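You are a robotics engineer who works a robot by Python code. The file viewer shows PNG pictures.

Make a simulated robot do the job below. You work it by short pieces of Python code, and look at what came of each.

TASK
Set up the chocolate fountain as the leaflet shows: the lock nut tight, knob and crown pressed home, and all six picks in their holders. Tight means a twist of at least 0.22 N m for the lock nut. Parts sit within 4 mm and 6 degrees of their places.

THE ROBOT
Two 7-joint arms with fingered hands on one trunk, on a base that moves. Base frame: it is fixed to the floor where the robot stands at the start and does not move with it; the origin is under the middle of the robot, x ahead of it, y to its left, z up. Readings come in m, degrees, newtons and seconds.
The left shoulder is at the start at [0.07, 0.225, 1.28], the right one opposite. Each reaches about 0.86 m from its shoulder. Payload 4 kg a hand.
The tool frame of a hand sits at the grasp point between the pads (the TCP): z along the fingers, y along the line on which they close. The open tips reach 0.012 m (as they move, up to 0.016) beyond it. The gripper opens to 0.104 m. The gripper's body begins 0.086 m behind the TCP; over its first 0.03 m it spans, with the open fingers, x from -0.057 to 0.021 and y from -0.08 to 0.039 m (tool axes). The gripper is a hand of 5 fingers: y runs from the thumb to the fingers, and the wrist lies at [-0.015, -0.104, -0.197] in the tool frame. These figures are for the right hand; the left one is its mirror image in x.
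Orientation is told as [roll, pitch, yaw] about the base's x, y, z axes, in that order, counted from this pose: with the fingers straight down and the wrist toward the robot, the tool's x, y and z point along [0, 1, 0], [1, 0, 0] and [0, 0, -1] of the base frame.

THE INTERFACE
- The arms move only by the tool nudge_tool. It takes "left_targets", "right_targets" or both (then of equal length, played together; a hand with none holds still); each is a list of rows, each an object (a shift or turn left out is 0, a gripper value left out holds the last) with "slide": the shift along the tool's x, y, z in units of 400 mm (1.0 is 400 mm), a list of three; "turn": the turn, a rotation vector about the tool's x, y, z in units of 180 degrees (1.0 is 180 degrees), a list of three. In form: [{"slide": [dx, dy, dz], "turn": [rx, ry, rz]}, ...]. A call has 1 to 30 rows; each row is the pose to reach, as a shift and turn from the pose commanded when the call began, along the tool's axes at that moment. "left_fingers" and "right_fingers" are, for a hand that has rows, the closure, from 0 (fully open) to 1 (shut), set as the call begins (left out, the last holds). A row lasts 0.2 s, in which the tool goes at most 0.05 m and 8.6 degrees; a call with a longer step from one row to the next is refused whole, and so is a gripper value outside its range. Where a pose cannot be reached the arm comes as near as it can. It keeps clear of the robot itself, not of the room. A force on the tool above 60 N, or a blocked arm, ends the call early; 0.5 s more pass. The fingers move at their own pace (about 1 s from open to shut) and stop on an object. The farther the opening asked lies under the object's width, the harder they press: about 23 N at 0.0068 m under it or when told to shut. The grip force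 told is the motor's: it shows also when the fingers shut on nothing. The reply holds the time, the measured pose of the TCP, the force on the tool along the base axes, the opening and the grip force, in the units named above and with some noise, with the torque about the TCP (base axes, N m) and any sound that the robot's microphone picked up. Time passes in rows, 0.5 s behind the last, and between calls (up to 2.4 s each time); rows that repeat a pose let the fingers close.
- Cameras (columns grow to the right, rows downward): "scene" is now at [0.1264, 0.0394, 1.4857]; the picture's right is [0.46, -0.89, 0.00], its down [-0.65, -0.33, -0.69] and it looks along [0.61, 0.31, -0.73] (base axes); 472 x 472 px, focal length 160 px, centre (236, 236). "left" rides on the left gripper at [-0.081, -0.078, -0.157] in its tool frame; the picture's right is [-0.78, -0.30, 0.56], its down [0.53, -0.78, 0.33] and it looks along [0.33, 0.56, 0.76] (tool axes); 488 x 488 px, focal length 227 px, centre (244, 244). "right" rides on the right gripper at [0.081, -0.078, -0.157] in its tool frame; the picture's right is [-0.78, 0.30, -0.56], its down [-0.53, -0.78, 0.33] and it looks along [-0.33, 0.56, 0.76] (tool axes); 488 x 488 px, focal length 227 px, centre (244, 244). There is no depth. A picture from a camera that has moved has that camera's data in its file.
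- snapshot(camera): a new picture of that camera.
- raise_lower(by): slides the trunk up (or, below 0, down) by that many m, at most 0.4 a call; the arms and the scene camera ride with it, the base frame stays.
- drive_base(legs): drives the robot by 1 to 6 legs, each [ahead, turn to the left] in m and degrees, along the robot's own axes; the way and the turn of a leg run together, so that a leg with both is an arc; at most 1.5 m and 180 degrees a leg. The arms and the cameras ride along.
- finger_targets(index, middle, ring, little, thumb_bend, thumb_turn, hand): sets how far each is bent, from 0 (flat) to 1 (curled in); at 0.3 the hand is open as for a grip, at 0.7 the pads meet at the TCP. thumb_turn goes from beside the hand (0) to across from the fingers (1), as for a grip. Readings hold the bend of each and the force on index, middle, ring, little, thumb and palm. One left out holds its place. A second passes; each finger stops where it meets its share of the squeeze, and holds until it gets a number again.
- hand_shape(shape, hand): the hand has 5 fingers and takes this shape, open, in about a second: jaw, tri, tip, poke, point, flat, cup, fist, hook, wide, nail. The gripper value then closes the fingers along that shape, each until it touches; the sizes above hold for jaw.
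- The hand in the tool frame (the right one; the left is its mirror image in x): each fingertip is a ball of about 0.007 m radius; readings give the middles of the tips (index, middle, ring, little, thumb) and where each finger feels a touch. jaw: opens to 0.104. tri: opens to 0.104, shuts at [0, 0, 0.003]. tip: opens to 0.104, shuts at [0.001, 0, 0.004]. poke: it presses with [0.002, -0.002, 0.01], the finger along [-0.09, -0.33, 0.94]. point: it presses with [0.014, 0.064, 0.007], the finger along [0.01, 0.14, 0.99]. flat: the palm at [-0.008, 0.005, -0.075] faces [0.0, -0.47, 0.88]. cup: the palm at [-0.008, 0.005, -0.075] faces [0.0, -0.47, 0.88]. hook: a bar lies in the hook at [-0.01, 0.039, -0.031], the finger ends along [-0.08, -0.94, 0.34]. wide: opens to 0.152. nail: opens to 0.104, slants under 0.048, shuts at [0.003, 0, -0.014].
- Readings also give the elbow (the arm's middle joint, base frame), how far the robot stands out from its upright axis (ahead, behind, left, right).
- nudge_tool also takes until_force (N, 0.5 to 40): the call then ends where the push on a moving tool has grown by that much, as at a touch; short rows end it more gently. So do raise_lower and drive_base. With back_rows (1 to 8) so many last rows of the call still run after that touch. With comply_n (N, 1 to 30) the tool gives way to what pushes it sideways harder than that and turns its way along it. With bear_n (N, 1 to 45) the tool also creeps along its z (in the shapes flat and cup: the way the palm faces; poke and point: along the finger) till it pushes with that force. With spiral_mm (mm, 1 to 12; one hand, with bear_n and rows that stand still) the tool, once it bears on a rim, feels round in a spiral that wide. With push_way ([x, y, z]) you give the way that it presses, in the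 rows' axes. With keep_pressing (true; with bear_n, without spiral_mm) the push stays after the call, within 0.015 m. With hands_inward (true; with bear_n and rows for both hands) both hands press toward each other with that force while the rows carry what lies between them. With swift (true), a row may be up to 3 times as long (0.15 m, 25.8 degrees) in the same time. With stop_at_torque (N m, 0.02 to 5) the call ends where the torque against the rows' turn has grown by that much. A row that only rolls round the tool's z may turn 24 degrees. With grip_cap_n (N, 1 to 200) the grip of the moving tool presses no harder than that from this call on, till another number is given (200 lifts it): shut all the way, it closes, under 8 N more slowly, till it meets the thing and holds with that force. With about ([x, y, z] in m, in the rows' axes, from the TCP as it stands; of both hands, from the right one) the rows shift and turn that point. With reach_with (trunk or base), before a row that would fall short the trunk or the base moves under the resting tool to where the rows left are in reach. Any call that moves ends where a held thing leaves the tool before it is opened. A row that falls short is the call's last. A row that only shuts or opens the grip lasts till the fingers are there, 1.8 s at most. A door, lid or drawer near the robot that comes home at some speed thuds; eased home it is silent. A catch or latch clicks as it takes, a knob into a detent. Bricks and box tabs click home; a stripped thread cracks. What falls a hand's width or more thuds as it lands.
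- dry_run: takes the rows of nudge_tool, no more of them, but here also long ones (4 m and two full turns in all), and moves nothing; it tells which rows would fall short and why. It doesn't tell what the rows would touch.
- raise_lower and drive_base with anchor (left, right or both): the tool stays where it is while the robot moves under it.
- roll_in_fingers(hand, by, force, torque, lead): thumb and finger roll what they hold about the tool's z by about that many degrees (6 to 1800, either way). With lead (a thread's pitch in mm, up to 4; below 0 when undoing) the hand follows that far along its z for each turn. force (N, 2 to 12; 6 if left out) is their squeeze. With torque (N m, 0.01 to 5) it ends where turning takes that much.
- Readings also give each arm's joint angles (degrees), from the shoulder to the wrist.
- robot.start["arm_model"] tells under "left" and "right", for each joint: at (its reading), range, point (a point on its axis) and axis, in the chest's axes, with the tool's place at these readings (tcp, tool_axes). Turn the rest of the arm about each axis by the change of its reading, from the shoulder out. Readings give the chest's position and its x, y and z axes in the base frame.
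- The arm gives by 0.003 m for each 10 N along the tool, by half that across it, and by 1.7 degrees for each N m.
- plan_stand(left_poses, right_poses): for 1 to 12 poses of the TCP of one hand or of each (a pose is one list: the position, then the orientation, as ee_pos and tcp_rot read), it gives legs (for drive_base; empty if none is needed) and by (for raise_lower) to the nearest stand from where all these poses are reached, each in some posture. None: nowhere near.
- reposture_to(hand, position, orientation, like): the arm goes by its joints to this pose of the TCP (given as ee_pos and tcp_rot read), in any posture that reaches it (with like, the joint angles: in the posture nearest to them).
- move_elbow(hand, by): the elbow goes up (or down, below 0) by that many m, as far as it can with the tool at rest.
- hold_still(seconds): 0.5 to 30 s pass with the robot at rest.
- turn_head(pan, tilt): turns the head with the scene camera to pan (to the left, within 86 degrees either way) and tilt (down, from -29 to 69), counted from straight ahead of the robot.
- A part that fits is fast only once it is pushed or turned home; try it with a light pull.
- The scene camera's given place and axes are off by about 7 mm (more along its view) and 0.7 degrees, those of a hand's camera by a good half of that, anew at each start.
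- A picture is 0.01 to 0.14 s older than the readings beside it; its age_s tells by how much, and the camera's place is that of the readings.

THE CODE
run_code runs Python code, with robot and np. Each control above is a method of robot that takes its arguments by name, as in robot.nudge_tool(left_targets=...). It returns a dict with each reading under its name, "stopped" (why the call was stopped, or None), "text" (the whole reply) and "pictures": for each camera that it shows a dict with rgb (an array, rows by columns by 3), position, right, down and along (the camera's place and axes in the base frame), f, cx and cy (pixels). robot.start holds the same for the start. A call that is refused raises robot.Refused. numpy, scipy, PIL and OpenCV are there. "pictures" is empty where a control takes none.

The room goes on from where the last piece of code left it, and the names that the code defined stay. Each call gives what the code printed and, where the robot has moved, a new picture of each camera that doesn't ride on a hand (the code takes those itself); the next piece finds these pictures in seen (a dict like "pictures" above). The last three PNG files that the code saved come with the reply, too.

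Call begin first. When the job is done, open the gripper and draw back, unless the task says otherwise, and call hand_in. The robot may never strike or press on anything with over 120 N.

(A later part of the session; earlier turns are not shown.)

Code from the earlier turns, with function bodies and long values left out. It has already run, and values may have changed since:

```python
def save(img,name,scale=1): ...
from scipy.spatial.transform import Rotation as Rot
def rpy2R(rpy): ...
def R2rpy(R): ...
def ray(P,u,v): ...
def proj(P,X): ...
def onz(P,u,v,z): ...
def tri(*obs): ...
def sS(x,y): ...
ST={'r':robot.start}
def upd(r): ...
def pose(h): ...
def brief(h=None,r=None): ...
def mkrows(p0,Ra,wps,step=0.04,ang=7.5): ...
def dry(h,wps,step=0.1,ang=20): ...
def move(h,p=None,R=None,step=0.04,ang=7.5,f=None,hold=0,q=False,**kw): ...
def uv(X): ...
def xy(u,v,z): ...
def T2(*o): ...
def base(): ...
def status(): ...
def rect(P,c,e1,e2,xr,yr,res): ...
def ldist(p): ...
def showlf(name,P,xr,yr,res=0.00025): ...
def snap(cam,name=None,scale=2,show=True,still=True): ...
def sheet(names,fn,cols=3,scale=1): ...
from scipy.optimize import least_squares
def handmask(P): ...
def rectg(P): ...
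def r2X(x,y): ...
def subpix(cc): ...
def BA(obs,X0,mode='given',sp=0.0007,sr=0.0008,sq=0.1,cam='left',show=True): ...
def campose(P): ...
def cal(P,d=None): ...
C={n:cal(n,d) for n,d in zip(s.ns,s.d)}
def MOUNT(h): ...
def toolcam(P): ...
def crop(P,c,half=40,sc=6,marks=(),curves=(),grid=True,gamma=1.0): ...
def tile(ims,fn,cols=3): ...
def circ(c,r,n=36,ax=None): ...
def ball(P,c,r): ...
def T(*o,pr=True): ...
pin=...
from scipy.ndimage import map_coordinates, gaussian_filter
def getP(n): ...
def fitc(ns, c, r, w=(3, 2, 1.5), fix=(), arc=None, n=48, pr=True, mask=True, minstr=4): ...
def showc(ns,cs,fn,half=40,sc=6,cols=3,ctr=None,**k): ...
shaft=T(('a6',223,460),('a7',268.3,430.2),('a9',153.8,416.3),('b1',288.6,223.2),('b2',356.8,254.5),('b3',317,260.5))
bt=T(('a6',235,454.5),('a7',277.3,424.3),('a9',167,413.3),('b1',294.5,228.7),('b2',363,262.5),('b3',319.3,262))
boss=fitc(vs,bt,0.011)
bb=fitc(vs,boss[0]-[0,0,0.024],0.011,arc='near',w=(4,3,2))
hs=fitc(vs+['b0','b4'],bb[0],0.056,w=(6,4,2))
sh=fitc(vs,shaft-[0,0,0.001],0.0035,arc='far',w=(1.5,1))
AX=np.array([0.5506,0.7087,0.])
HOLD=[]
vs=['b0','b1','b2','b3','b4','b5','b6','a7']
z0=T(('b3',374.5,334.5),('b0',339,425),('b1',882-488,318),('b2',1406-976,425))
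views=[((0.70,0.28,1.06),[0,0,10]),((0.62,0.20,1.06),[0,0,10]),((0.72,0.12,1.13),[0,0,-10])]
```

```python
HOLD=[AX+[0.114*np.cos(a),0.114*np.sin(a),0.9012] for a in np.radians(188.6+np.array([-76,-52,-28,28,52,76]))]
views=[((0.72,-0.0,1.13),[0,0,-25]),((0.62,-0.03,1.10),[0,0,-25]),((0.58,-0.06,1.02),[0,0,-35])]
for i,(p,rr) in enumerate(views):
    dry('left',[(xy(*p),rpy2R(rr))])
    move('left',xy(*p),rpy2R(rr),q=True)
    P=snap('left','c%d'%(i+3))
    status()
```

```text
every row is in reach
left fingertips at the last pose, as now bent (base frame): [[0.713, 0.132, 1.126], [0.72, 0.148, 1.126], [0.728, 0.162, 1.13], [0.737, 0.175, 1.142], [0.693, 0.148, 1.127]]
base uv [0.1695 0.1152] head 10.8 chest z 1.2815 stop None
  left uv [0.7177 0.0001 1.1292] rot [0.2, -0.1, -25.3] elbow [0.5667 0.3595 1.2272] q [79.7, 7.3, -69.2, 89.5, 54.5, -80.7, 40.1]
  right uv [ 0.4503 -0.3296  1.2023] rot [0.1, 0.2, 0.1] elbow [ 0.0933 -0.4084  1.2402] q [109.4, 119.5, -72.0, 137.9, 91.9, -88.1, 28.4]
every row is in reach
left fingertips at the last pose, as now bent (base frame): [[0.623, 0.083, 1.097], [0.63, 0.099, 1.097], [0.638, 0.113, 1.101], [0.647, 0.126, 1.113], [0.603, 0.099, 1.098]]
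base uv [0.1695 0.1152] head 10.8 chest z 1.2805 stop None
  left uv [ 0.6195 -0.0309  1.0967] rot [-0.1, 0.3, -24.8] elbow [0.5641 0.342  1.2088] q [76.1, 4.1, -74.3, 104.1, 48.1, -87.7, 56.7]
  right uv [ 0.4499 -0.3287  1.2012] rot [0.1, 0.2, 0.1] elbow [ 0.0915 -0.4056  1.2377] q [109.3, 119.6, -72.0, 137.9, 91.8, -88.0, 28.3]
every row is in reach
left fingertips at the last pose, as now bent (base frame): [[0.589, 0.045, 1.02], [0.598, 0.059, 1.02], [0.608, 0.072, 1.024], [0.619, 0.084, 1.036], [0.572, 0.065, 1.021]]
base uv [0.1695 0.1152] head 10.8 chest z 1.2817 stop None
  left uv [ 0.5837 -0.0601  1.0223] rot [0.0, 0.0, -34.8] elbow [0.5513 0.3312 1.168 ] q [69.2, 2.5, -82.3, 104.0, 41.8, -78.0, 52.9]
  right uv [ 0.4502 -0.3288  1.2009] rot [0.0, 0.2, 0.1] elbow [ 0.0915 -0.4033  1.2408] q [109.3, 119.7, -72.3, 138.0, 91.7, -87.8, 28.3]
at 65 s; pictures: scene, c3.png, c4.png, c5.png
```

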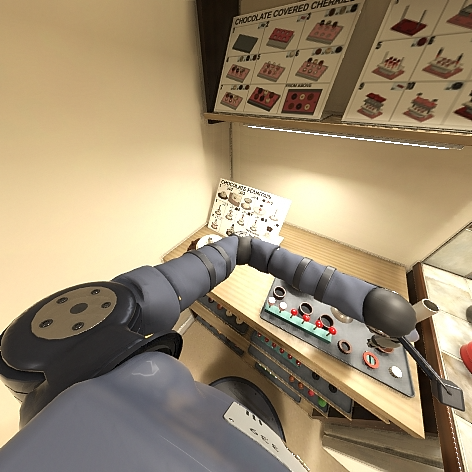

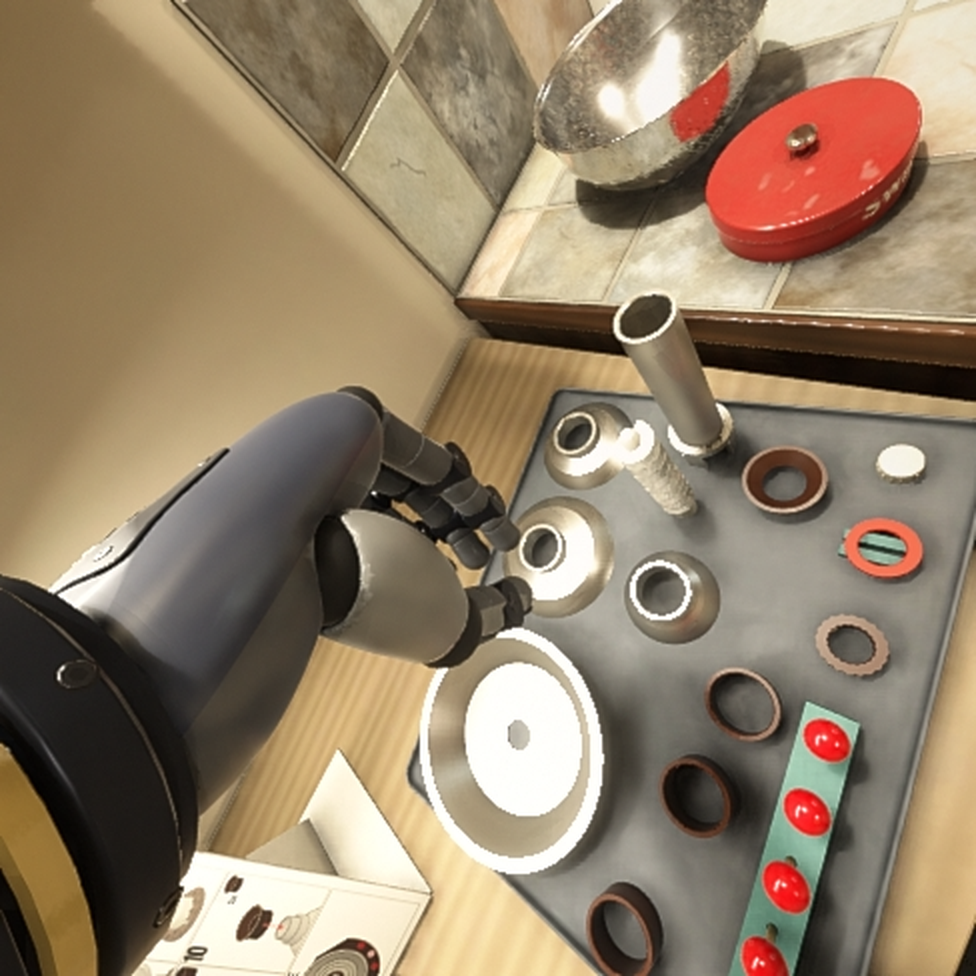

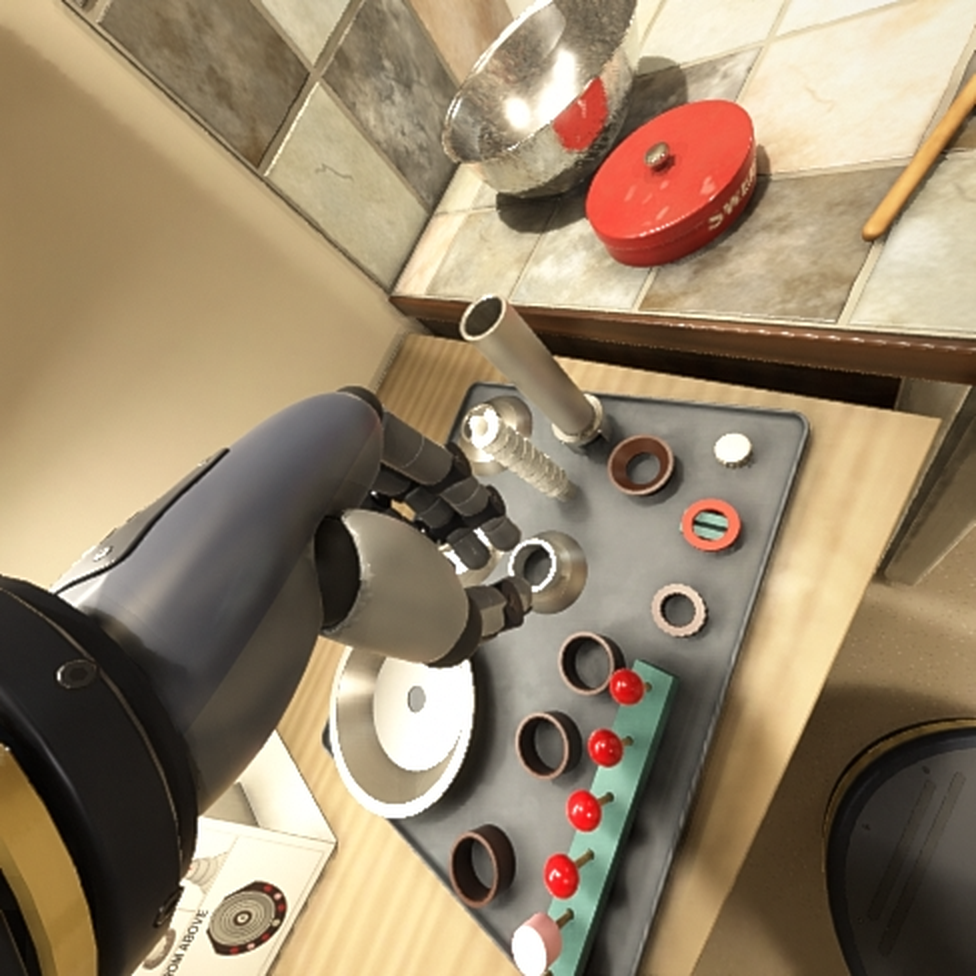

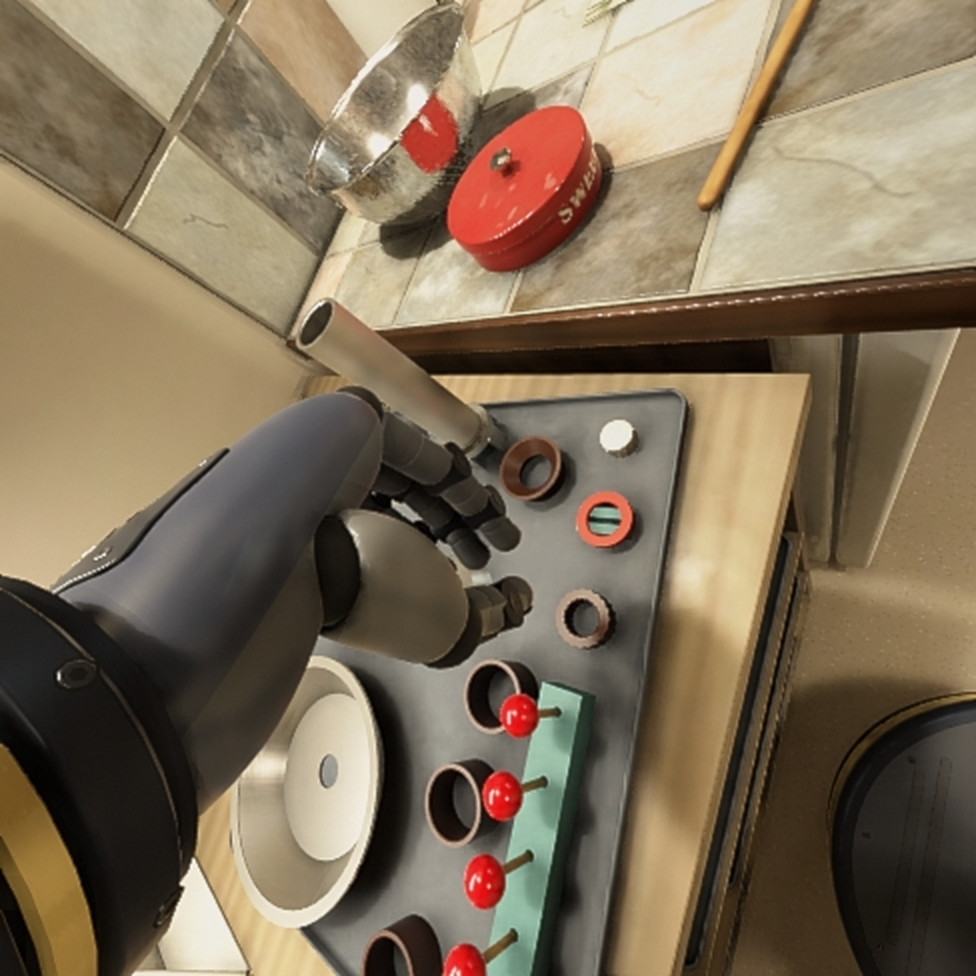

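```python
def TT(*o): return T(*[(n,a/2,b/2) for n,a,b in o],pr=False)
PT={}
def meas(name,o,r,vs=None,**k):
    X=TT(*o); vs=vs or [a[0] for a in o]; print(name,end=' ')
    PT[name]=fitc(vs,X,r,**k); return PT[name]
meas('knob',[('c3',900,461),('c4',732,449),('c5',617,437)],0.0135)
meas('seal',[('c3',884,547),('c4',711,524),('c5',605,518)],0.022)
meas('sealin',[('c3',884,547),('c4',711,524),('c5',605,518)],0.013,w=(2,1.5))
meas('nut',[('c3',852,645),('c4',679,610),('c5',583,619)],0.020)
meas('nutin',[('c3',852,645),('c4',679,610),('c5',583,619)],0.012,w=(2,1.5))
meas('crown',[('c3',785,480),('c4',641,465),('c5',530,468)],0.029)
meas('sp1',[('c0',786,628),('c1',605,570),('c2',650,768),('c3',619,934),('c4',475,870)],0.024,w=(1.5,1))
meas('sp2',[('c1',751,494),('c2',758,668),('c3',696,797),('c4',543,745),('c5',454,805)],0.024,w=(1.5,1))
meas('sp3',[('c1',869,432),('c2',835,593),('c3',743,704),('c4',586,663)],0.024,w=(1.5,1))
meas('tL',[('c0',912,204),('c1',718,233),('c2',641,421),('c3',541,548)],0.024,w=(1.5,1))
meas('tM',[('c1',850,103),('c2',704,307),('c3',575,432)],0.024,w=(1.5,1))
meas('tS',[('c1',847,300),('c2',769,474),('c3',660,589)],0.024,w=(1.5,1))
meas('tube',[('c2',882,123),('c3',645,318),('c4',483,318),('c5',317,323)],0.018,w=(1.5,1))
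meas('hole',[('c0',725,427),('c1',589,415),('c2',576,593),('c3',518,734),('c4',416,698),('c5',328,771)],0.0125)
vs=['c0','c1','c2','c3','c4','c5']
PT['rim']=fitc(vs,PT['hole'][0]+[0,0,0.036],0.092,w=(6,4,2,1.5))
PT['floor']=fitc(vs,PT['hole'][0],0.062,w=(6,4,2,1.5))
ims=[]
for k in ['knob','seal','nut','crown']:
    for n in ['c3','c4','c5']:
        P=getP(n);ims.append(crop(P,proj(P,PT[k][0]),30,6,curves=[proj(P,circ(*PT[k]))],gamma=0.7))
tile(ims,'t1.png',3)
ims=[]
for k,n in [('sp1','c0'),('sp1','c3'),('sp2','c1'),('sp2','c5'),('sp3','c1'),('sp3','c3'),('tL','c0'),('tL','c2'),('tM','c1'),('tS','c1'),('tS','c3'),('tube','c3')]:
    P=getP(n);ims.append(crop(P,proj(P,PT[k][0]),45,4,curves=[proj(P,circ(*PT[k]))],gamma=0.7))
tile(ims,'t2.png',4)
showc(vs,[PT['hole'],PT['rim'],PT['floor']],'t3.png',80,3)
```

```text
knob c [ 0.6448 -0.0537  0.8776] uv [ 0.6212 -0.1811] r 0.0125 n 143 med 0.25
seal c [0.6232 0.0075 0.878 ] uv [ 0.6122 -0.1169] r 0.0205 n 144 med 0.26
sealin c [0.6231 0.0078 0.878 ] uv [ 0.6122 -0.1166] r 0.0126 n 130 med 0.41
nut c [0.6043 0.0754 0.8779] uv [ 0.6072 -0.0465] r 0.0191 n 144 med 0.24
nutin c [0.6041 0.0753 0.8781] uv [ 0.607  -0.0466] r 0.0128 n 144 med 0.28
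crown c [ 0.6968 -0.0058  0.883 ] uv [ 0.6816 -0.1446] r 0.0264 n 117 med 0.27
sp1 c [0.6033 0.3322 0.889 ] uv [0.6574 0.2053] r 0.0224 n 135 med 0.28
sp2 c [0.618  0.2236 0.8902] uv [0.6502 0.0959] r 0.0225 n 126 med 0.28
sp3 c [0.6301 0.1519 0.891 ] uv [0.6477 0.0232] r 0.0231 n 131 med 0.16
tL c [0.8315 0.1576 0.8974] uv [ 0.8462 -0.0114] r 0.0236 n 126 med 0.19
tM c [0.8797 0.0422 0.8957] uv [ 0.8705 -0.134 ] r 0.0235 n 119 med 0.21
tS c [0.7189 0.1212 0.8947] uv [ 0.7287 -0.0246] r 0.0240 n 142 med 0.22
tube c [ 0.7729 -0.0133  1.0516] uv [ 0.7548 -0.1671] r 0.0171 n 150 med 0.29
hole c [0.7516 0.3105 0.8666] uv [0.7984 0.1544] r 0.0125 n 279 med 0.25
c [0.7516 0.3105 0.898 ] uv [0.7985 0.1544] r 0.0951 n 209 med 0.25
c [0.7514 0.3105 0.8662] uv [0.7982 0.1545] r 0.0633 n 226 med 0.26
at 65 s; pictures: t1.png, t2.png, t3.png
```

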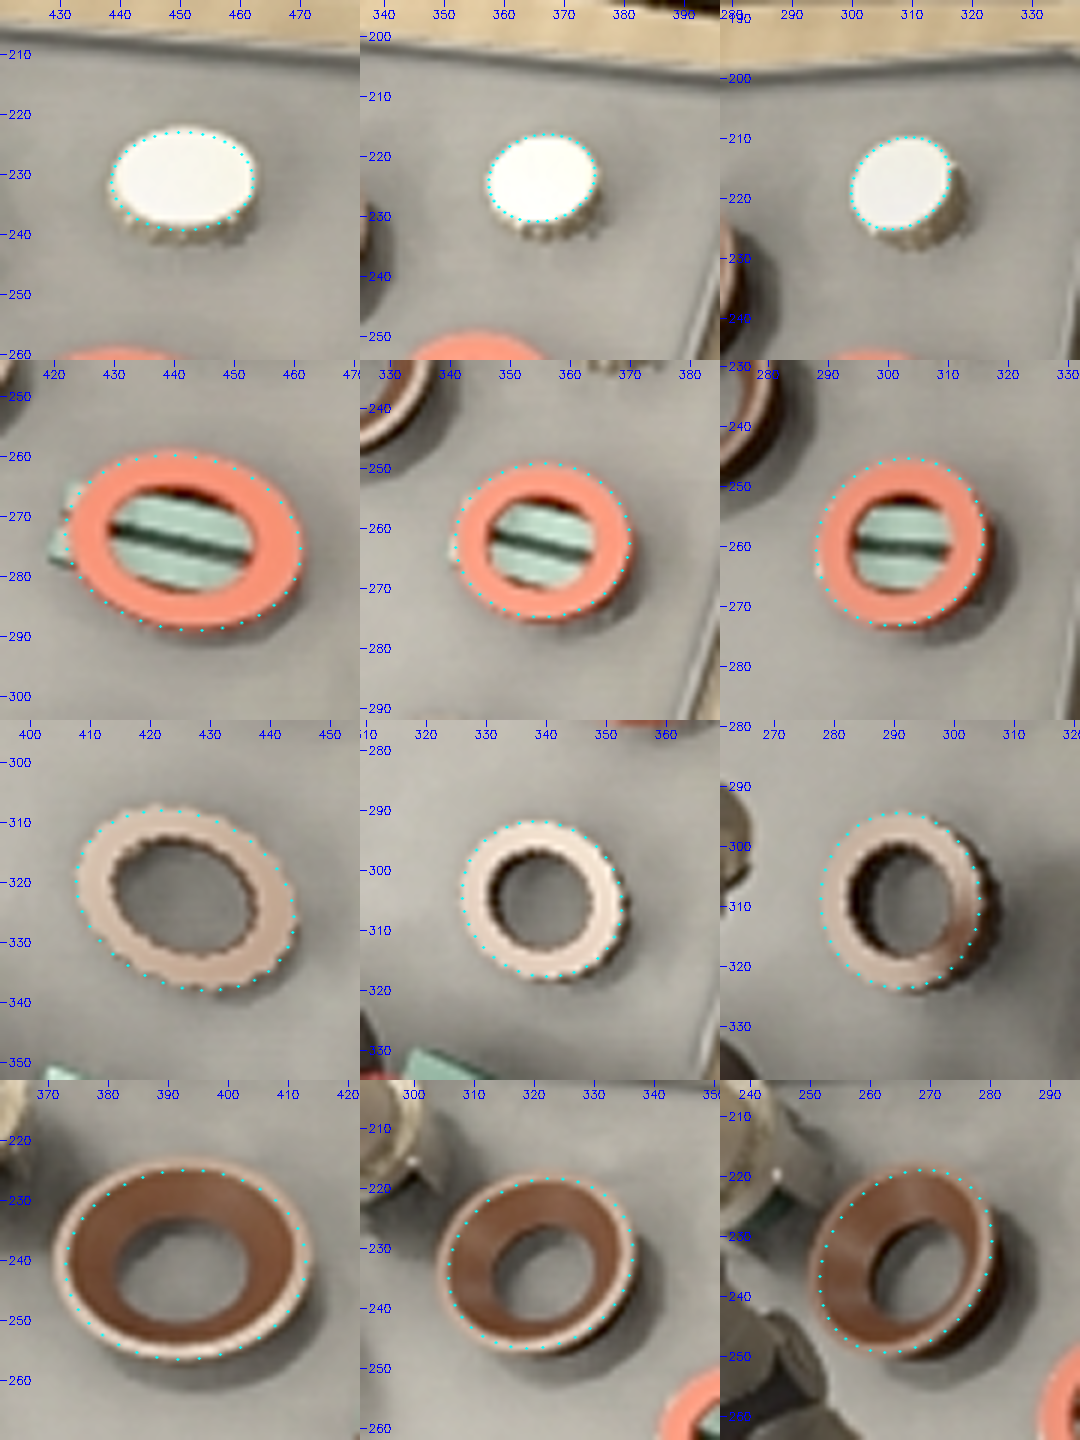

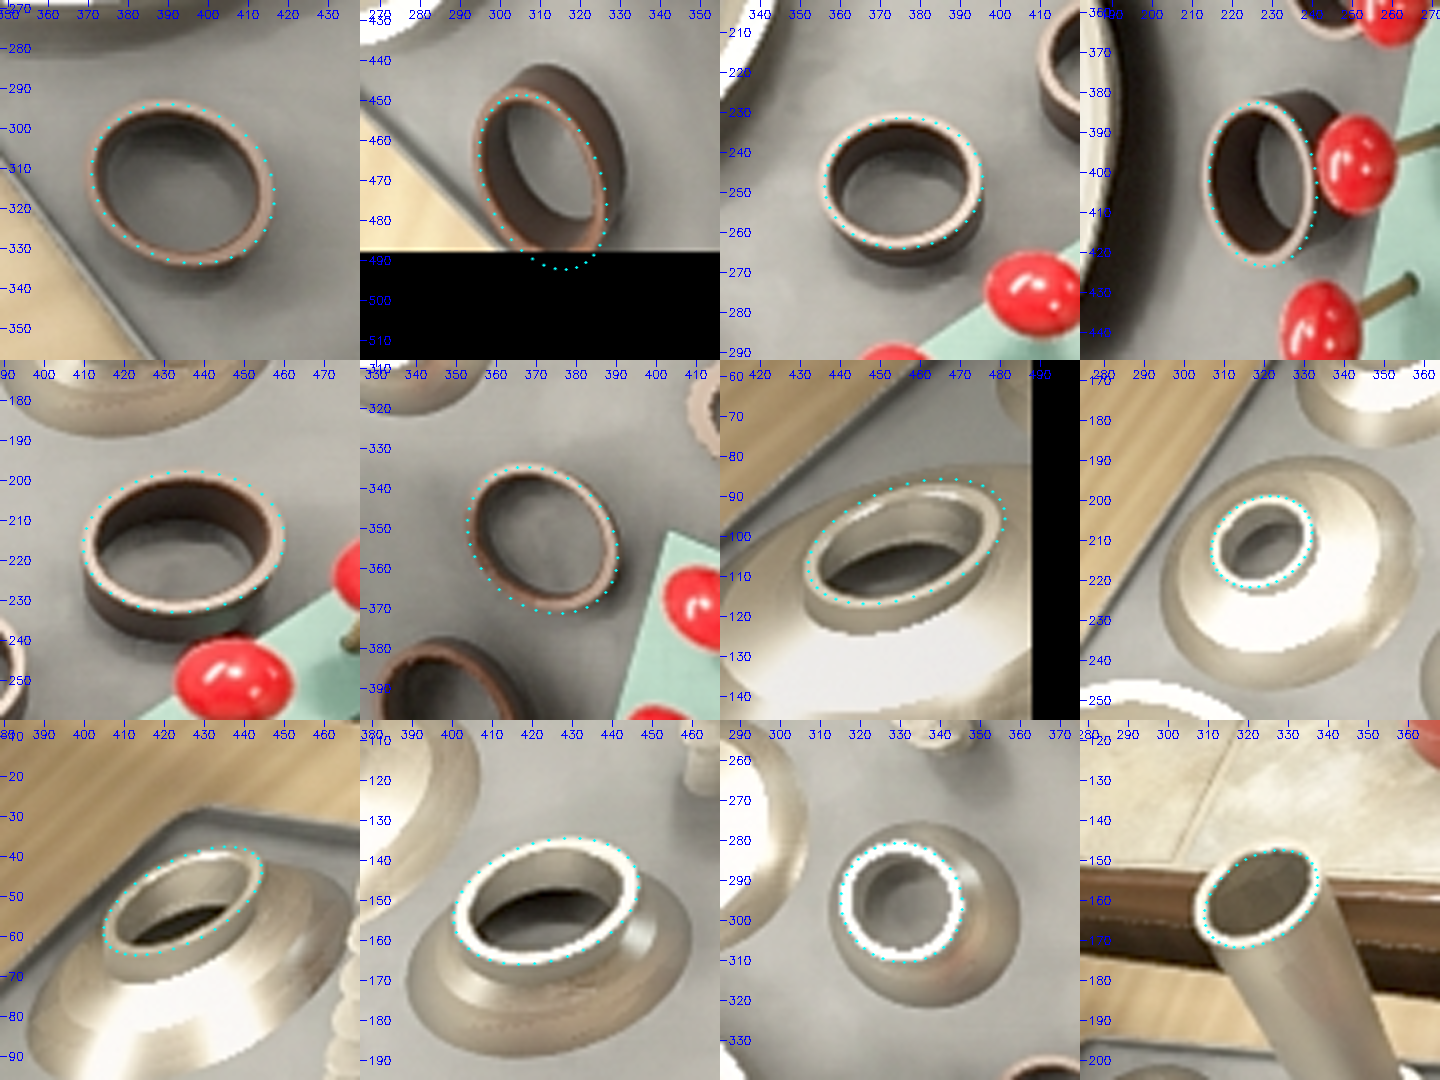

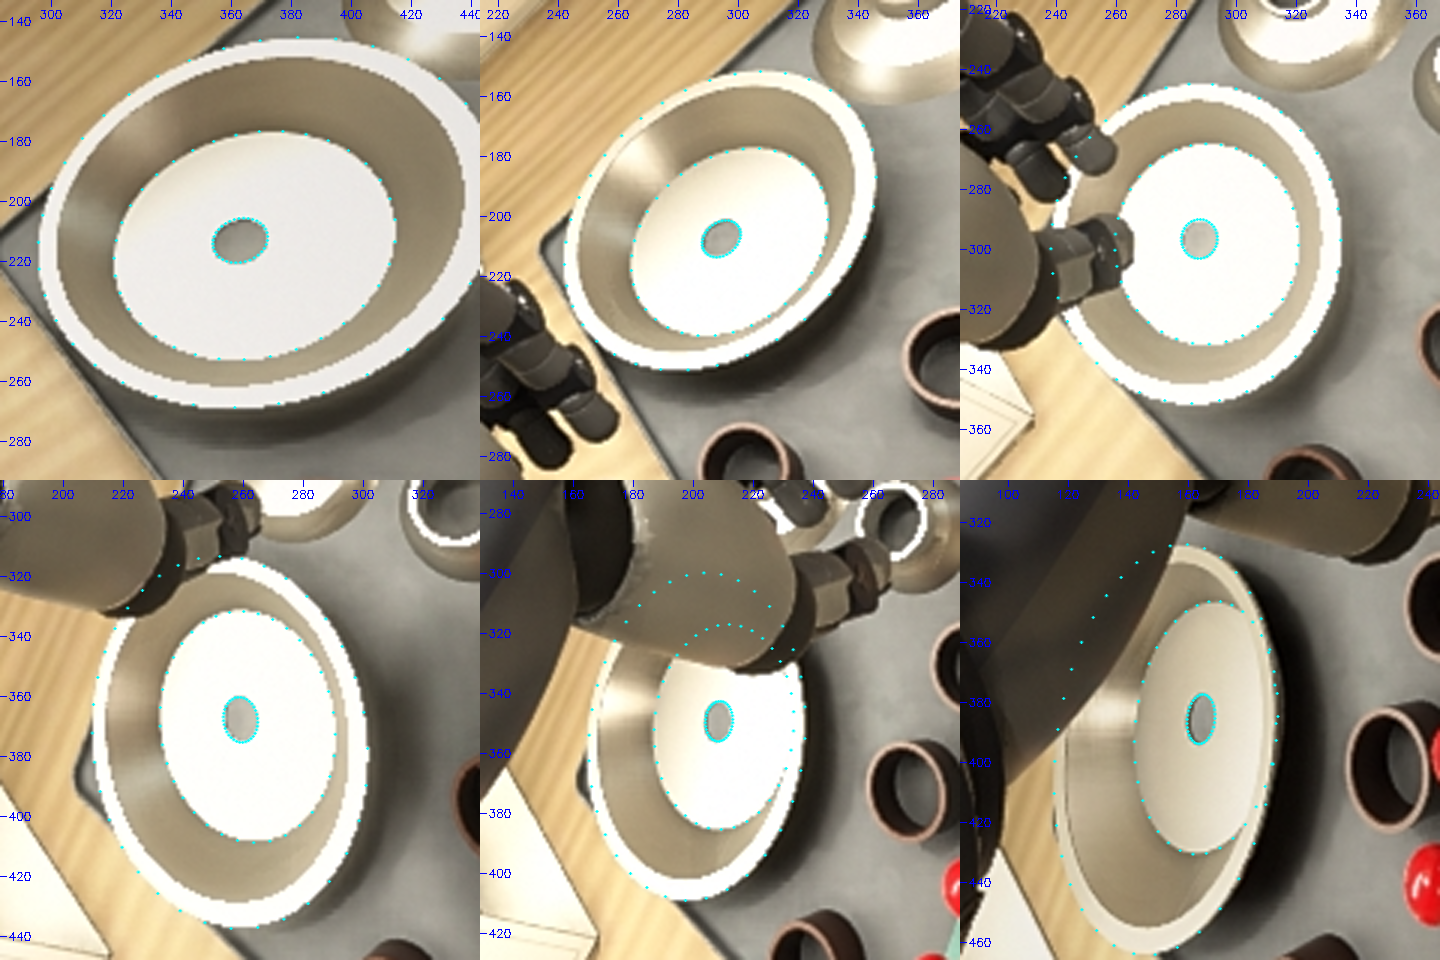

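```python
move('left',xy(0.56,-0.04,1.12),rpy2R([0,0,-30]),q=True)
move('left',xy(0.60,0.22,1.15),rpy2R([0,0,0]),q=True)
upd(robot.turn_head(pan=5,tilt=40))
def grip(h,f,n=3,**kw):
    r=upd(robot.nudge_tool(**{h+'_targets':[{}]*n,h+'_fingers':f},**kw)); return r
SH={}
for sh in ['tri','tip','nail','jaw']:
    upd(robot.hand_shape(shape=sh,hand='left'))
    for f in [0,0.3,0.5,0.65,0.8,0.95]:
        r=grip('left',f,2)
        SH[sh,f]=(r['left_width'],np.array(r['left_fingertips']))
        print(sh,f,r['left_width'],(np.array(r['left_fingertips'])*1000).round(0).astype(int).tolist(),r['left_bend'])
        if f==0.65: snap('left','sh_'+sh,show=False,still=False)
sheet(['sh_'+s for s in ['tri','tip','nail','jaw']],'sh.png',2,1.3)
```

```text
tri 0 0.1016 [[-9, 58, 3], [9, 58, 5], [25, -7, -54], [36, -8, -62], [0, -60, 3]] [0.31, 0.3, 0.95, 0.96, 0.3, 0.97]
tri 0.3 0.072 [[-8, 43, 4], [8, 44, 4], [25, -7, -54], [36, -8, -62], [0, -45, 3]] [0.42, 0.42, 0.95, 0.96, 0.42, 0.99]
tri 0.5 0.0497 [[-8, 33, 4], [9, 33, 4], [25, -7, -54], [37, -8, -62], [-1, -34, 2]] [0.5, 0.5, 0.95, 0.96, 0.51, 1.0]
tri 0.65 0.0371 [[-8, 25, 4], [9, 26, 4], [25, -7, -54], [36, -8, -62], [0, -26, 3]] [0.56, 0.56, 0.95, 0.96, 0.56, 1.0]
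tri 0.8 0.0211 [[-9, 18, 4], [9, 16, 4], [25, -7, -54], [36, -8, -62], [0, -17, 2]] [0.62, 0.62, 0.95, 0.96, 0.62, 1.0]
tri 0.95 0.0055 [[-9, 8, 4], [8, 9, 4], [25, -7, -54], [36, -8, -62], [0, -10, 3]] [0.68, 0.69, 0.95, 0.96, 0.68, 1.0]
tip 0 0.1038 [[0, 58, 1], [9, -4, -47], [25, -7, -54], [36, -8, -62], [0, -61, 3]] [0.3, 0.93, 0.95, 0.96, 0.33, 0.97]
tip 0.3 0.0748 [[1, 42, 4], [9, -4, -47], [25, -7, -54], [36, -8, -62], [-1, -44, 3]] [0.42, 0.93, 0.95, 0.96, 0.41, 1.0]
tip 0.5 0.0508 [[0, 33, 4], [9, -4, -47], [25, -7, -54], [36, -7, -62], [0, -34, 3]] [0.5, 0.93, 0.95, 0.96, 0.51, 1.0]
tip 0.65 0.0367 [[0, 25, 4], [9, -4, -47], [25, -7, -54], [37, -9, -62], [0, -26, 2]] [0.56, 0.93, 0.95, 0.96, 0.56, 1.0]
tip 0.8 0.0191 [[1, 17, 4], [9, -4, -47], [25, -7, -56], [37, -8, -62], [1, -17, 2]] [0.62, 0.93, 0.95, 0.96, 0.62, 1.0]
tip 0.95 0.006 [[-1, 9, 4], [9, -4, -47], [25, -7, -55], [37, -8, -62], [0, -10, 3]] [0.67, 0.93, 0.95, 0.96, 0.67, 1.0]
nail 0 0.0967 [[0, 58, 2], [9, -4, -47], [25, -7, -55], [37, -8, -62], [0, -59, 3]] [0.31, 0.93, 0.95, 0.96, 0.31, 0.97]
nail 0.3 0.0744 [[0, 43, 4], [9, -4, -47], [25, -7, -55], [36, -8, -62], [0, -44, 3]] [0.42, 0.93, 0.95, 0.96, 0.41, 0.99]
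nail 0.5 0.0529 [[-1, 32, -11], [9, -4, -47], [25, -7, -56], [36, -8, -62], [0, -33, -11]] [0.57, 0.93, 0.95, 0.96, 0.38, 1.0]
nail 0.65 0.0362 [[-2, 25, -13], [9, -4, -47], [26, -8, -55], [36, -8, -62], [-1, -25, -15]] [0.67, 0.93, 0.95, 0.96, 0.48, 1.0]
nail 0.8 0.0196 [[-3, 17, -14], [9, -4, -47], [26, -8, -55], [36, -8, -62], [-2, -18, -15]] [0.72, 0.93, 0.95, 0.96, 0.5, 1.0]
nail 0.95 0.0055 [[-4, 10, -14], [9, -4, -47], [26, -8, -55], [36, -8, -62], [-3, -10, -15]] [0.75, 0.93, 0.95, 0.96, 0.5, 1.0]
jaw 0 0.0976 [[-6, 58, 3], [11, 59, 4], [27, 59, 0], [42, 54, -16], [0, -59, 1]] [0.3, 0.3, 0.3, 0.34, 0.35, 0.98]
jaw 0.3 0.0714 [[-5, 43, 4], [11, 44, 4], [28, 44, 0], [43, 45, -13], [0, -44, 3]] [0.42, 0.42, 0.42, 0.43, 0.43, 0.99]
jaw 0.5 0.0518 [[-6, 33, 4], [11, 33, 4], [26, 34, 1], [43, 34, -12], [0, -33, 3]] [0.5, 0.5, 0.5, 0.5, 0.5, 1.0]
jaw 0.65 0.0366 [[-6, 26, 4], [11, 25, 5], [27, 26, 2], [42, 28, -12], [0, -25, 3]] [0.57, 0.56, 0.56, 0.56, 0.56, 1.0]
jaw 0.8 0.0212 [[-7, 18, 4], [11, 18, 4], [27, 18, 1], [43, 20, -12], [0, -18, 3]] [0.62, 0.62, 0.62, 0.62, 0.62, 1.0]
jaw 0.95 0.0033 [[-6, 9, 4], [11, 9, 4], [27, 10, 1], [43, 12, -12], [0, -7, 2]] [0.69, 0.69, 0.68, 0.68, 0.72, 1.0]
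at 105 s; pictures: scene, sh.png
```

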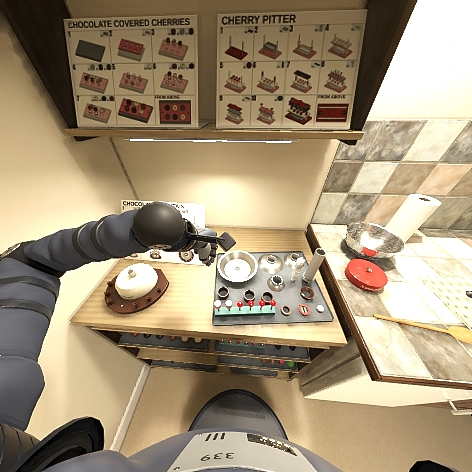

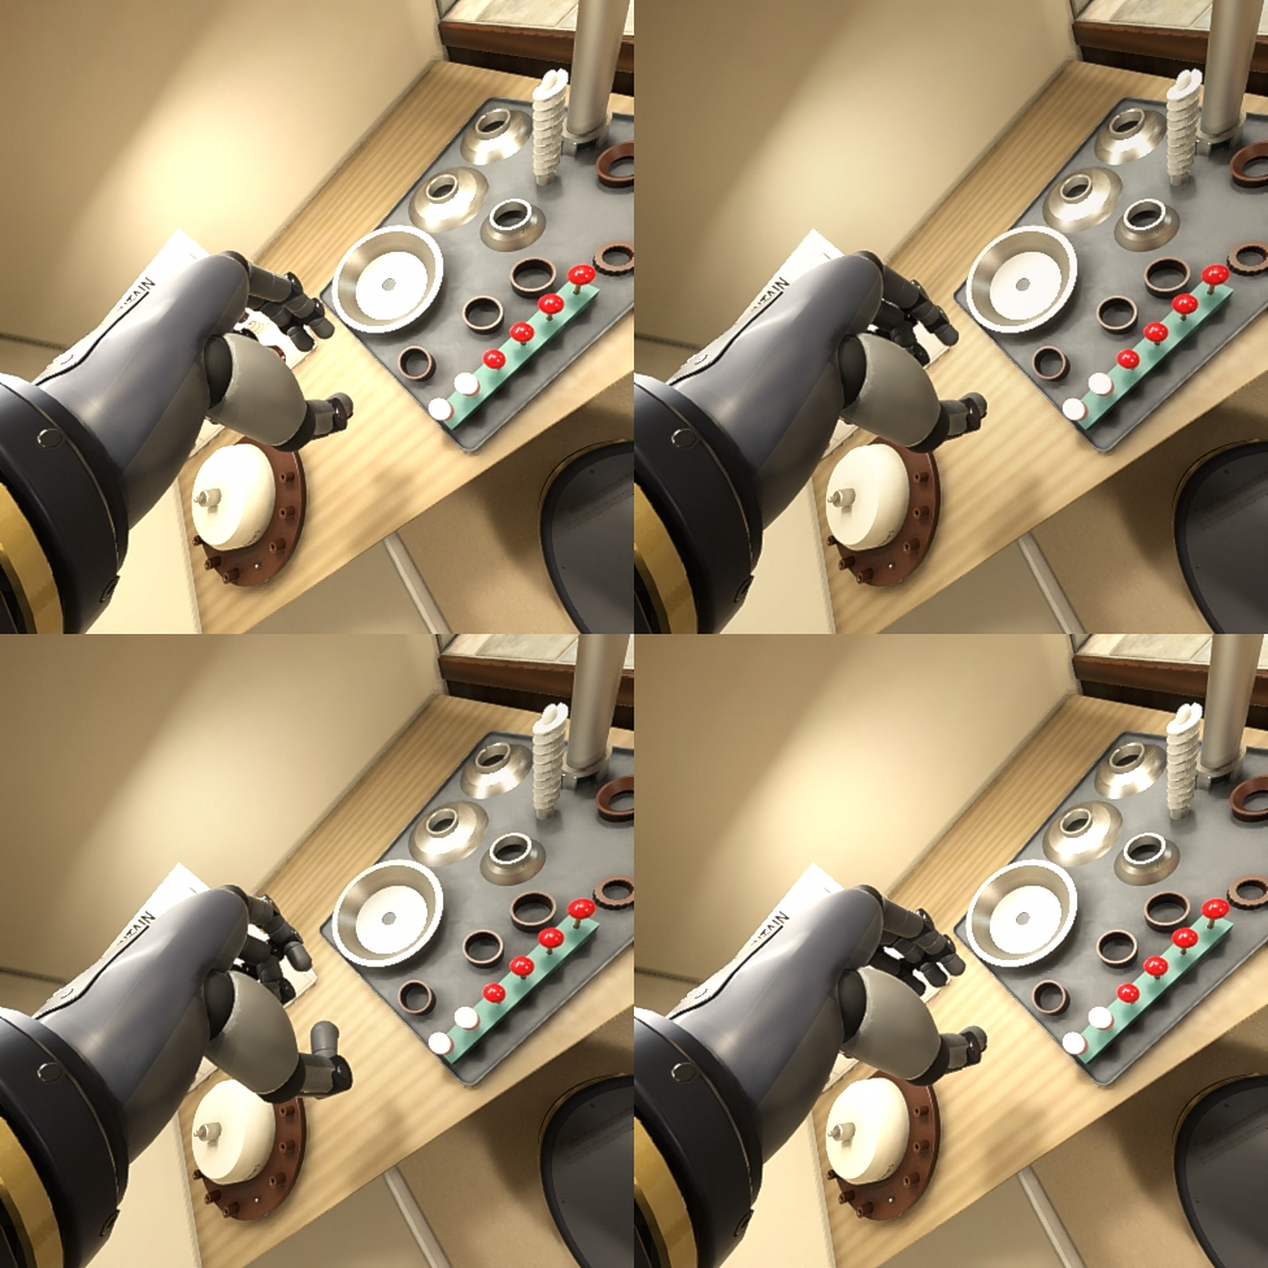

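```python
upd(robot.hand_shape(shape='tri',hand='left'))
def W(w): return float(np.clip(1-w/0.104,0,1))
def Y(yaw): return rpy2R([0,0,yaw])
def at(c,z): return np.array([c[0],c[1],z])
def goto(p,R=None,tol=0.0006,n=2,**kw):
    r=move('left',p,R,q=True,**kw)
    for i in range(n):
        if r['stopped']: break
        pp,RR=pose('left')
        if np.linalg.norm(pp-p)<tol and (R is None or np.degrees(Rot.from_matrix(RR.T@R).magnitude())<0.35): break
        r=move('left',p,R,q=True)
    return r
k=PT['knob'][0]
dry('left',[(xy(0.56,-0.04,1.12),Y(-25)),(at(k,1.0),Y(-25)),(at(k,0.876),Y(-25))])
move('left',xy(0.56,-0.02,1.12),Y(-25),f=W(0.046),q=True)
move('left',at(k,1.0)+[-0.03,0,0],Y(-25),q=True);status()
snap('left','k0',show=False)
move('left',at(k,0.925),Y(-25));status()
snap('left','k1')
c,r=fitc(['k0','k1','c3','c4','c5'],*PT['knob'],mask=False)
showc(['k0','k1'],[(c,r)],'t1.png',40,7,2)
```

```text
left hand would fall short: row 6, 7 (row 6: the arm would meet the robot's body; short by 0.059 m and 0.0 degrees; the last pose is in reach with the trunk moved by -0.15 m; with reach_with the robot looks for a place from which the rows are in reach)
left fingertips at the last pose, as now bent (base frame): [[0.69, -0.087, 0.873], [0.7, -0.073, 0.872], [0.648, -0.031, 0.929], [0.651, -0.02, 0.937], [0.591, -0.032, 0.875]]
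base uv [0.1695 0.1152] head 10.8 chest z 1.2841 stop None
  left uv [ 0.5912 -0.179   0.9971] rot [0.2, -0.1, -25.0] elbow [0.5273 0.2055 1.1935] q [72.6, -20.0, -90.2, 75.4, 39.9, -73.5, 63.7]
  right uv [ 0.4495 -0.3284  1.2011] rot [0.0, 0.2, 0.1] elbow [ 0.0901 -0.4029  1.2419] q [109.7, 119.8, -72.8, 138.2, 91.4, -87.8, 28.2]
left t 110.9 p [0.63, -0.054, 0.962] rot [0.2, -0.1, -25.0] F [0.5, -0.2, -0.2] T [-0.01, 0.0, 0.01] w 0.0438 g 0.0 ff [0.0, 0.1, 0.0, 0.0, 0.1, 0.0] stop None
base uv [0.1695 0.1152] head 10.8 chest z 1.2799 stop None
  left uv [ 0.6066 -0.1785  0.962 ] rot [0.2, -0.1, -25.0] elbow [0.5274 0.2028 1.1811] q [71.6, -20.3, -94.1, 70.4, 40.2, -67.5, 63.5]
  right uv [ 0.4487 -0.3291  1.2027] rot [0.0, 0.1, 0.1] elbow [ 0.0921 -0.405   1.2342] q [109.9, 119.3, -72.0, 137.8, 92.0, -88.6, 28.4]
c [ 0.6446 -0.0534  0.8781] uv [ 0.621  -0.1809] r 0.0124 n 238 med 0.25
at 111 s; pictures: scene, k1.png, t1.png
```

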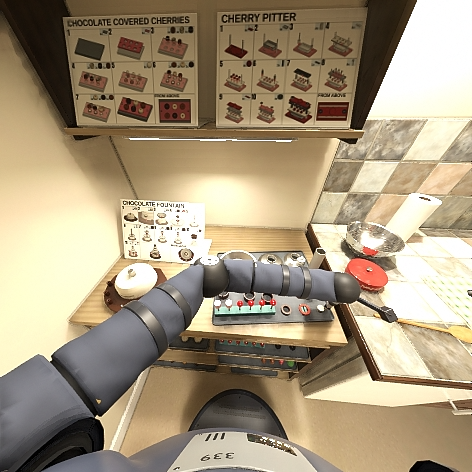

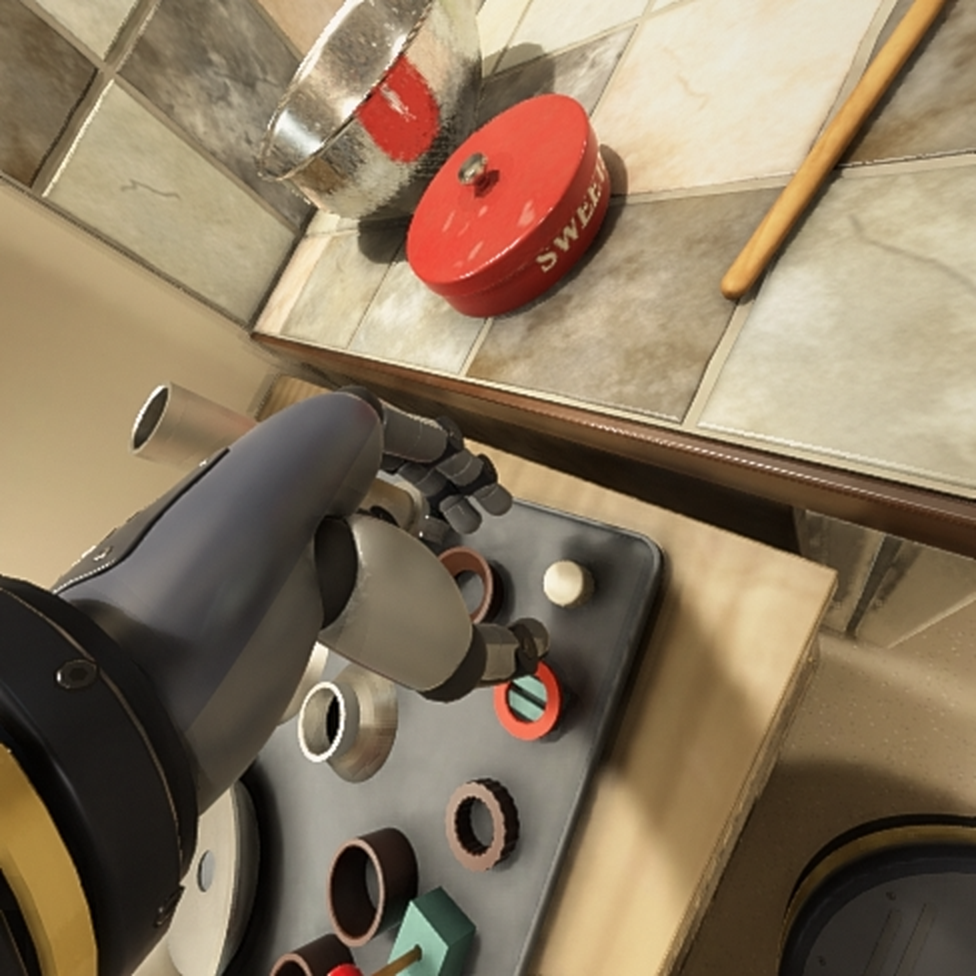

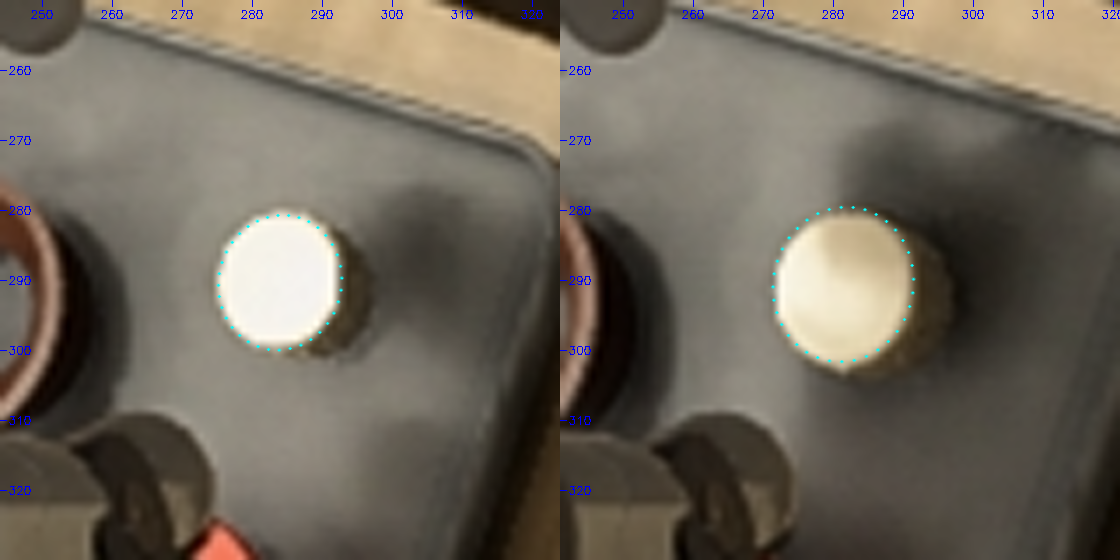

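```python
move('left',xy(0.56,-0.08,1.0),Y(-25),q=True)
move('left',xy(0.58,0.12,1.10),Y(-5),q=True)
upd(robot.drive_base(legs=[[0,-20]]));status()
upd(robot.turn_head(pan=25,tilt=45))
dry('left',[(at(k,1.0)+[-0.03,0,0],Y(-25)),(at(k,0.876),Y(-25))])
move('left',at(k,1.0)+[-0.03,0,0],Y(-25),q=True);status()
snap('left','k2',show=False)
goto(at(k,0.925),Y(-25));status()
snap('left','k3')
for ns in (['k0'],['k1'],['k2'],['k3']): fitc(ns,c,r,fix=(2,3),mask=False)
```

```text
base uv [0.1678 0.1168] head -8.9 chest z 1.2772 stop None
  left uv [ 0.5593 -0.0154  1.0991] rot [-0.2, -0.1, -24.6] elbow [0.6406 0.3144 1.218 ] q [78.1, 25.7, -74.8, 131.5, 50.6, -100.6, 80.1]
  right uv [ 0.2831 -0.3977  1.2025] rot [0.0, 0.1, -19.6] elbow [-0.0796 -0.3474  1.2366] q [108.6, 119.4, -71.2, 137.7, 92.2, -87.9, 28.4]
every row is in reach
left fingertips at the last pose, as now bent (base frame): [[0.667, -0.074, 0.873], [0.676, -0.059, 0.873], [0.649, -0.029, 0.932], [0.653, -0.017, 0.939], [0.616, -0.041, 0.874]]
base uv [0.1678 0.1168] head -8.9 chest z 1.2756 stop None
  left uv [ 0.591  -0.1739  1.0052] rot [0.0, 0.3, -25.1] elbow [0.6071 0.1929 1.1776] q [72.6, 3.7, -84.9, 95.9, 37.8, -85.3, 74.1]
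  right uv [ 0.2831 -0.3971  1.201 ] rot [0.0, 0.2, -19.5] elbow [-0.079  -0.3488  1.2365] q [108.7, 119.2, -70.9, 137.6, 92.4, -88.2, 28.4]
base uv [0.1678 0.1168] head -8.9 chest z 1.2778 stop None
  left uv [ 0.6214 -0.1828  0.923 ] rot [-0.1, 0.1, -25.1] elbow [0.5955 0.1965 1.1461] q [66.2, 3.4, -89.3, 84.9, 31.6, -73.2, 71.9]
  right uv [ 0.283  -0.3992  1.2001] rot [0.1, 0.2, -19.5] elbow [-0.0794 -0.3488  1.238 ] q [108.6, 119.5, -71.2, 137.7, 92.2, -87.9, 28.3]
c [ 0.6451 -0.0537  0.8781] uv [ 0.6215 -0.1812] r 0.0124 n 48 med 0.22
c [ 0.644  -0.0531  0.8781] uv [ 0.6205 -0.1804] r 0.0124 n 48 med 0.25
c [ 0.6448 -0.0527  0.8781] uv [ 0.6214 -0.1802] r 0.0124 n 48 med 0.02
c [ 0.6437 -0.0533  0.8781] uv [ 0.6202 -0.1805] r 0.0124 n 48 med 0.01
at 122 s; pictures: scene, k3.png
```

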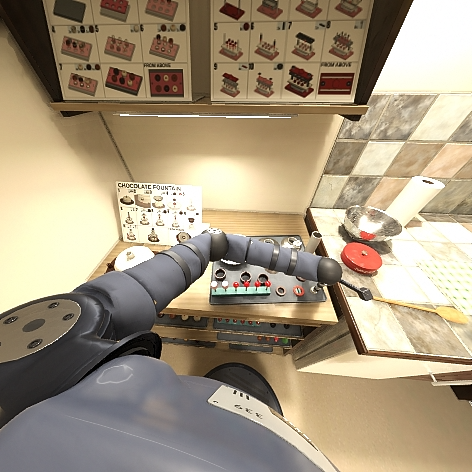

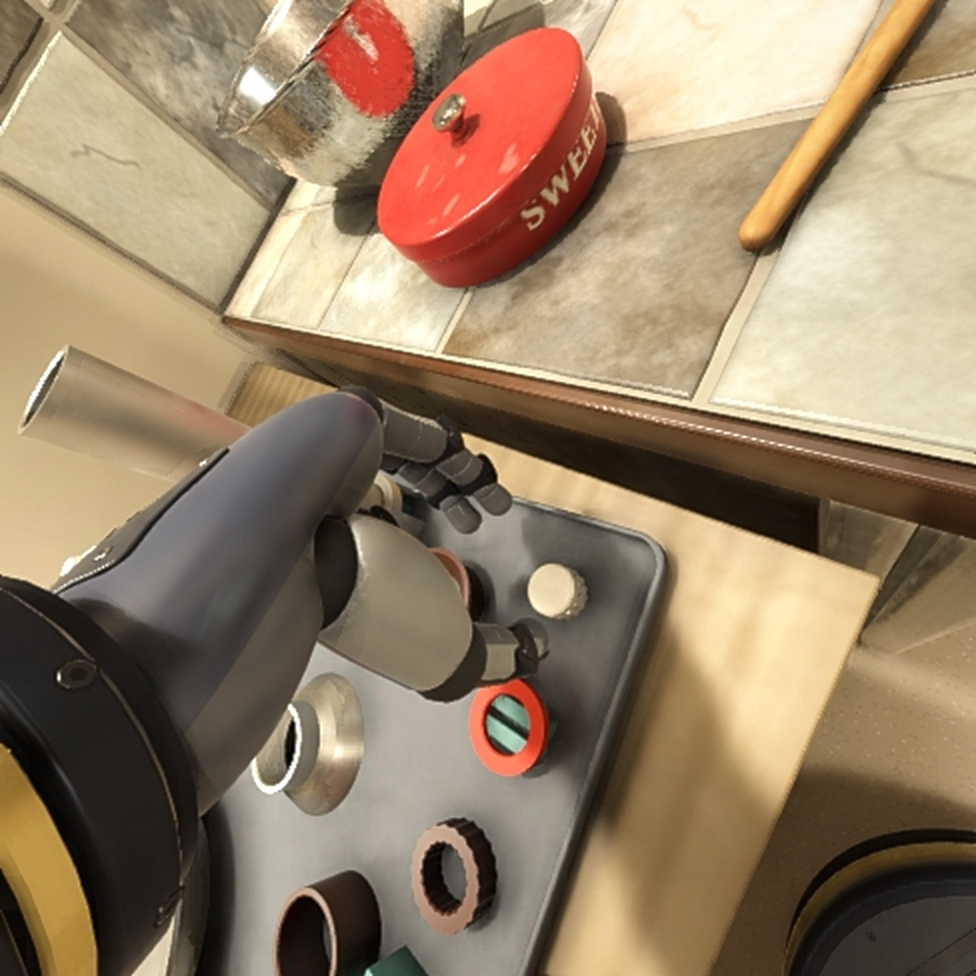

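```python
def rel(d,n=1,hold=0,q=True,turn=None,**kw):
    # shift in base axes from the commanded pose, in n rows
    p,Rm=pose('left');d=np.array(d,float)
    rows=[{'slide':(Rm.T@d*i/n/0.4).tolist()} for i in range(1,n+1)]
    if turn is not None:
        for i,row in enumerate(rows): row['turn']=(Rm.T@np.array(turn,float)*(i+1)/n/180).tolist()
    r=upd(robot.nudge_tool(left_targets=rows+[rows[-1]]*hold,**kw))
    if not q: brief('left')
    return r
def camfix(P):
    # camera at the given axes, and at zero position
    Q=cal(P);Q=dict(Q);p=Q['position'].copy();return Q,p
tot=np.zeros(3);ref=None
for d in [(0,0,0),(0,0,0),(0.001,0,0),(0,0.001,0),(0.0005,0,0),(0,0.003,0),(-0.004,-0.004,0),(0.0025,0,0),(0,0,0)]:
    tot+=d; rel(d); P=snap('left'); Q=cal(P)
    kk,_=fitc([Q],c,0.0124,fix=(2,3),mask=False,pr=False)
    true=Q['position']-(kk-c)
    row=np.r_[true,P['tp'],P['position']]
    if ref is None: ref=row
    print(tot*1000,'| vis',((row-ref)[:2]*1000).round(2),'| tcp',((row-ref)[3:6]*1000).round(2),'| cam',((row-ref)[6:]*1000).round(2),ST['r']['left_tcp_rot'])
```

```text
[0. 0. 0.] | vis [0. 0.] | tcp [0. 0. 0.] | cam [0. 0. 0.] [-0.1, 0.1, -25.1]
[0. 0. 0.] | vis [-0.01 -0.04] | tcp [0. 0. 0.] | cam [0. 0. 0.] [-0.1, 0.1, -25.1]
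[1. 0. 0.] | vis [0.18 1.  ] | tcp [1.3 1.7 0.1] | cam [0.4 0.6 0.1] [-0.1, 0.1, -25.1]
[1. 1. 0.] | vis [0.57 1.68] | tcp [0.9 0.7 0. ] | cam [ 1.4  1.9 -1.6] [-0.1, 0.1, -25.1]
[1.5 1.  0. ] | vis [0.57 1.65] | tcp [0.9 0.6 0.1] | cam [ 1.3  1.8 -1.5] [-0.1, 0.1, -25.1]
[1.5 4.  0. ] | vis [0.2  4.31] | tcp [1.2 3.8 1.9] | cam [ 0.7  4.4 -0.7] [-0.1, 0.1, -25.1]
[-2.5  0.   0. ] | vis [-3.87  0.34] | tcp [-4.1 -0.7  1. ] | cam [-3.9 -0.5 -1. ] [-0.1, 0.1, -25.1]
[0. 0. 0.] | vis [-1.02  0.53] | tcp [-0.2 -0.3  1. ] | cam [-0.8  1.4 -0.3] [-0.1, 0.1, -25.1]
[0. 0. 0.] | vis [-1.05  0.51] | tcp [-0.2 -0.3  1.1] | cam [-0.9  1.4 -0.3] [-0.1, 0.1, -25.1]
at 132 s; pictures: scene
```

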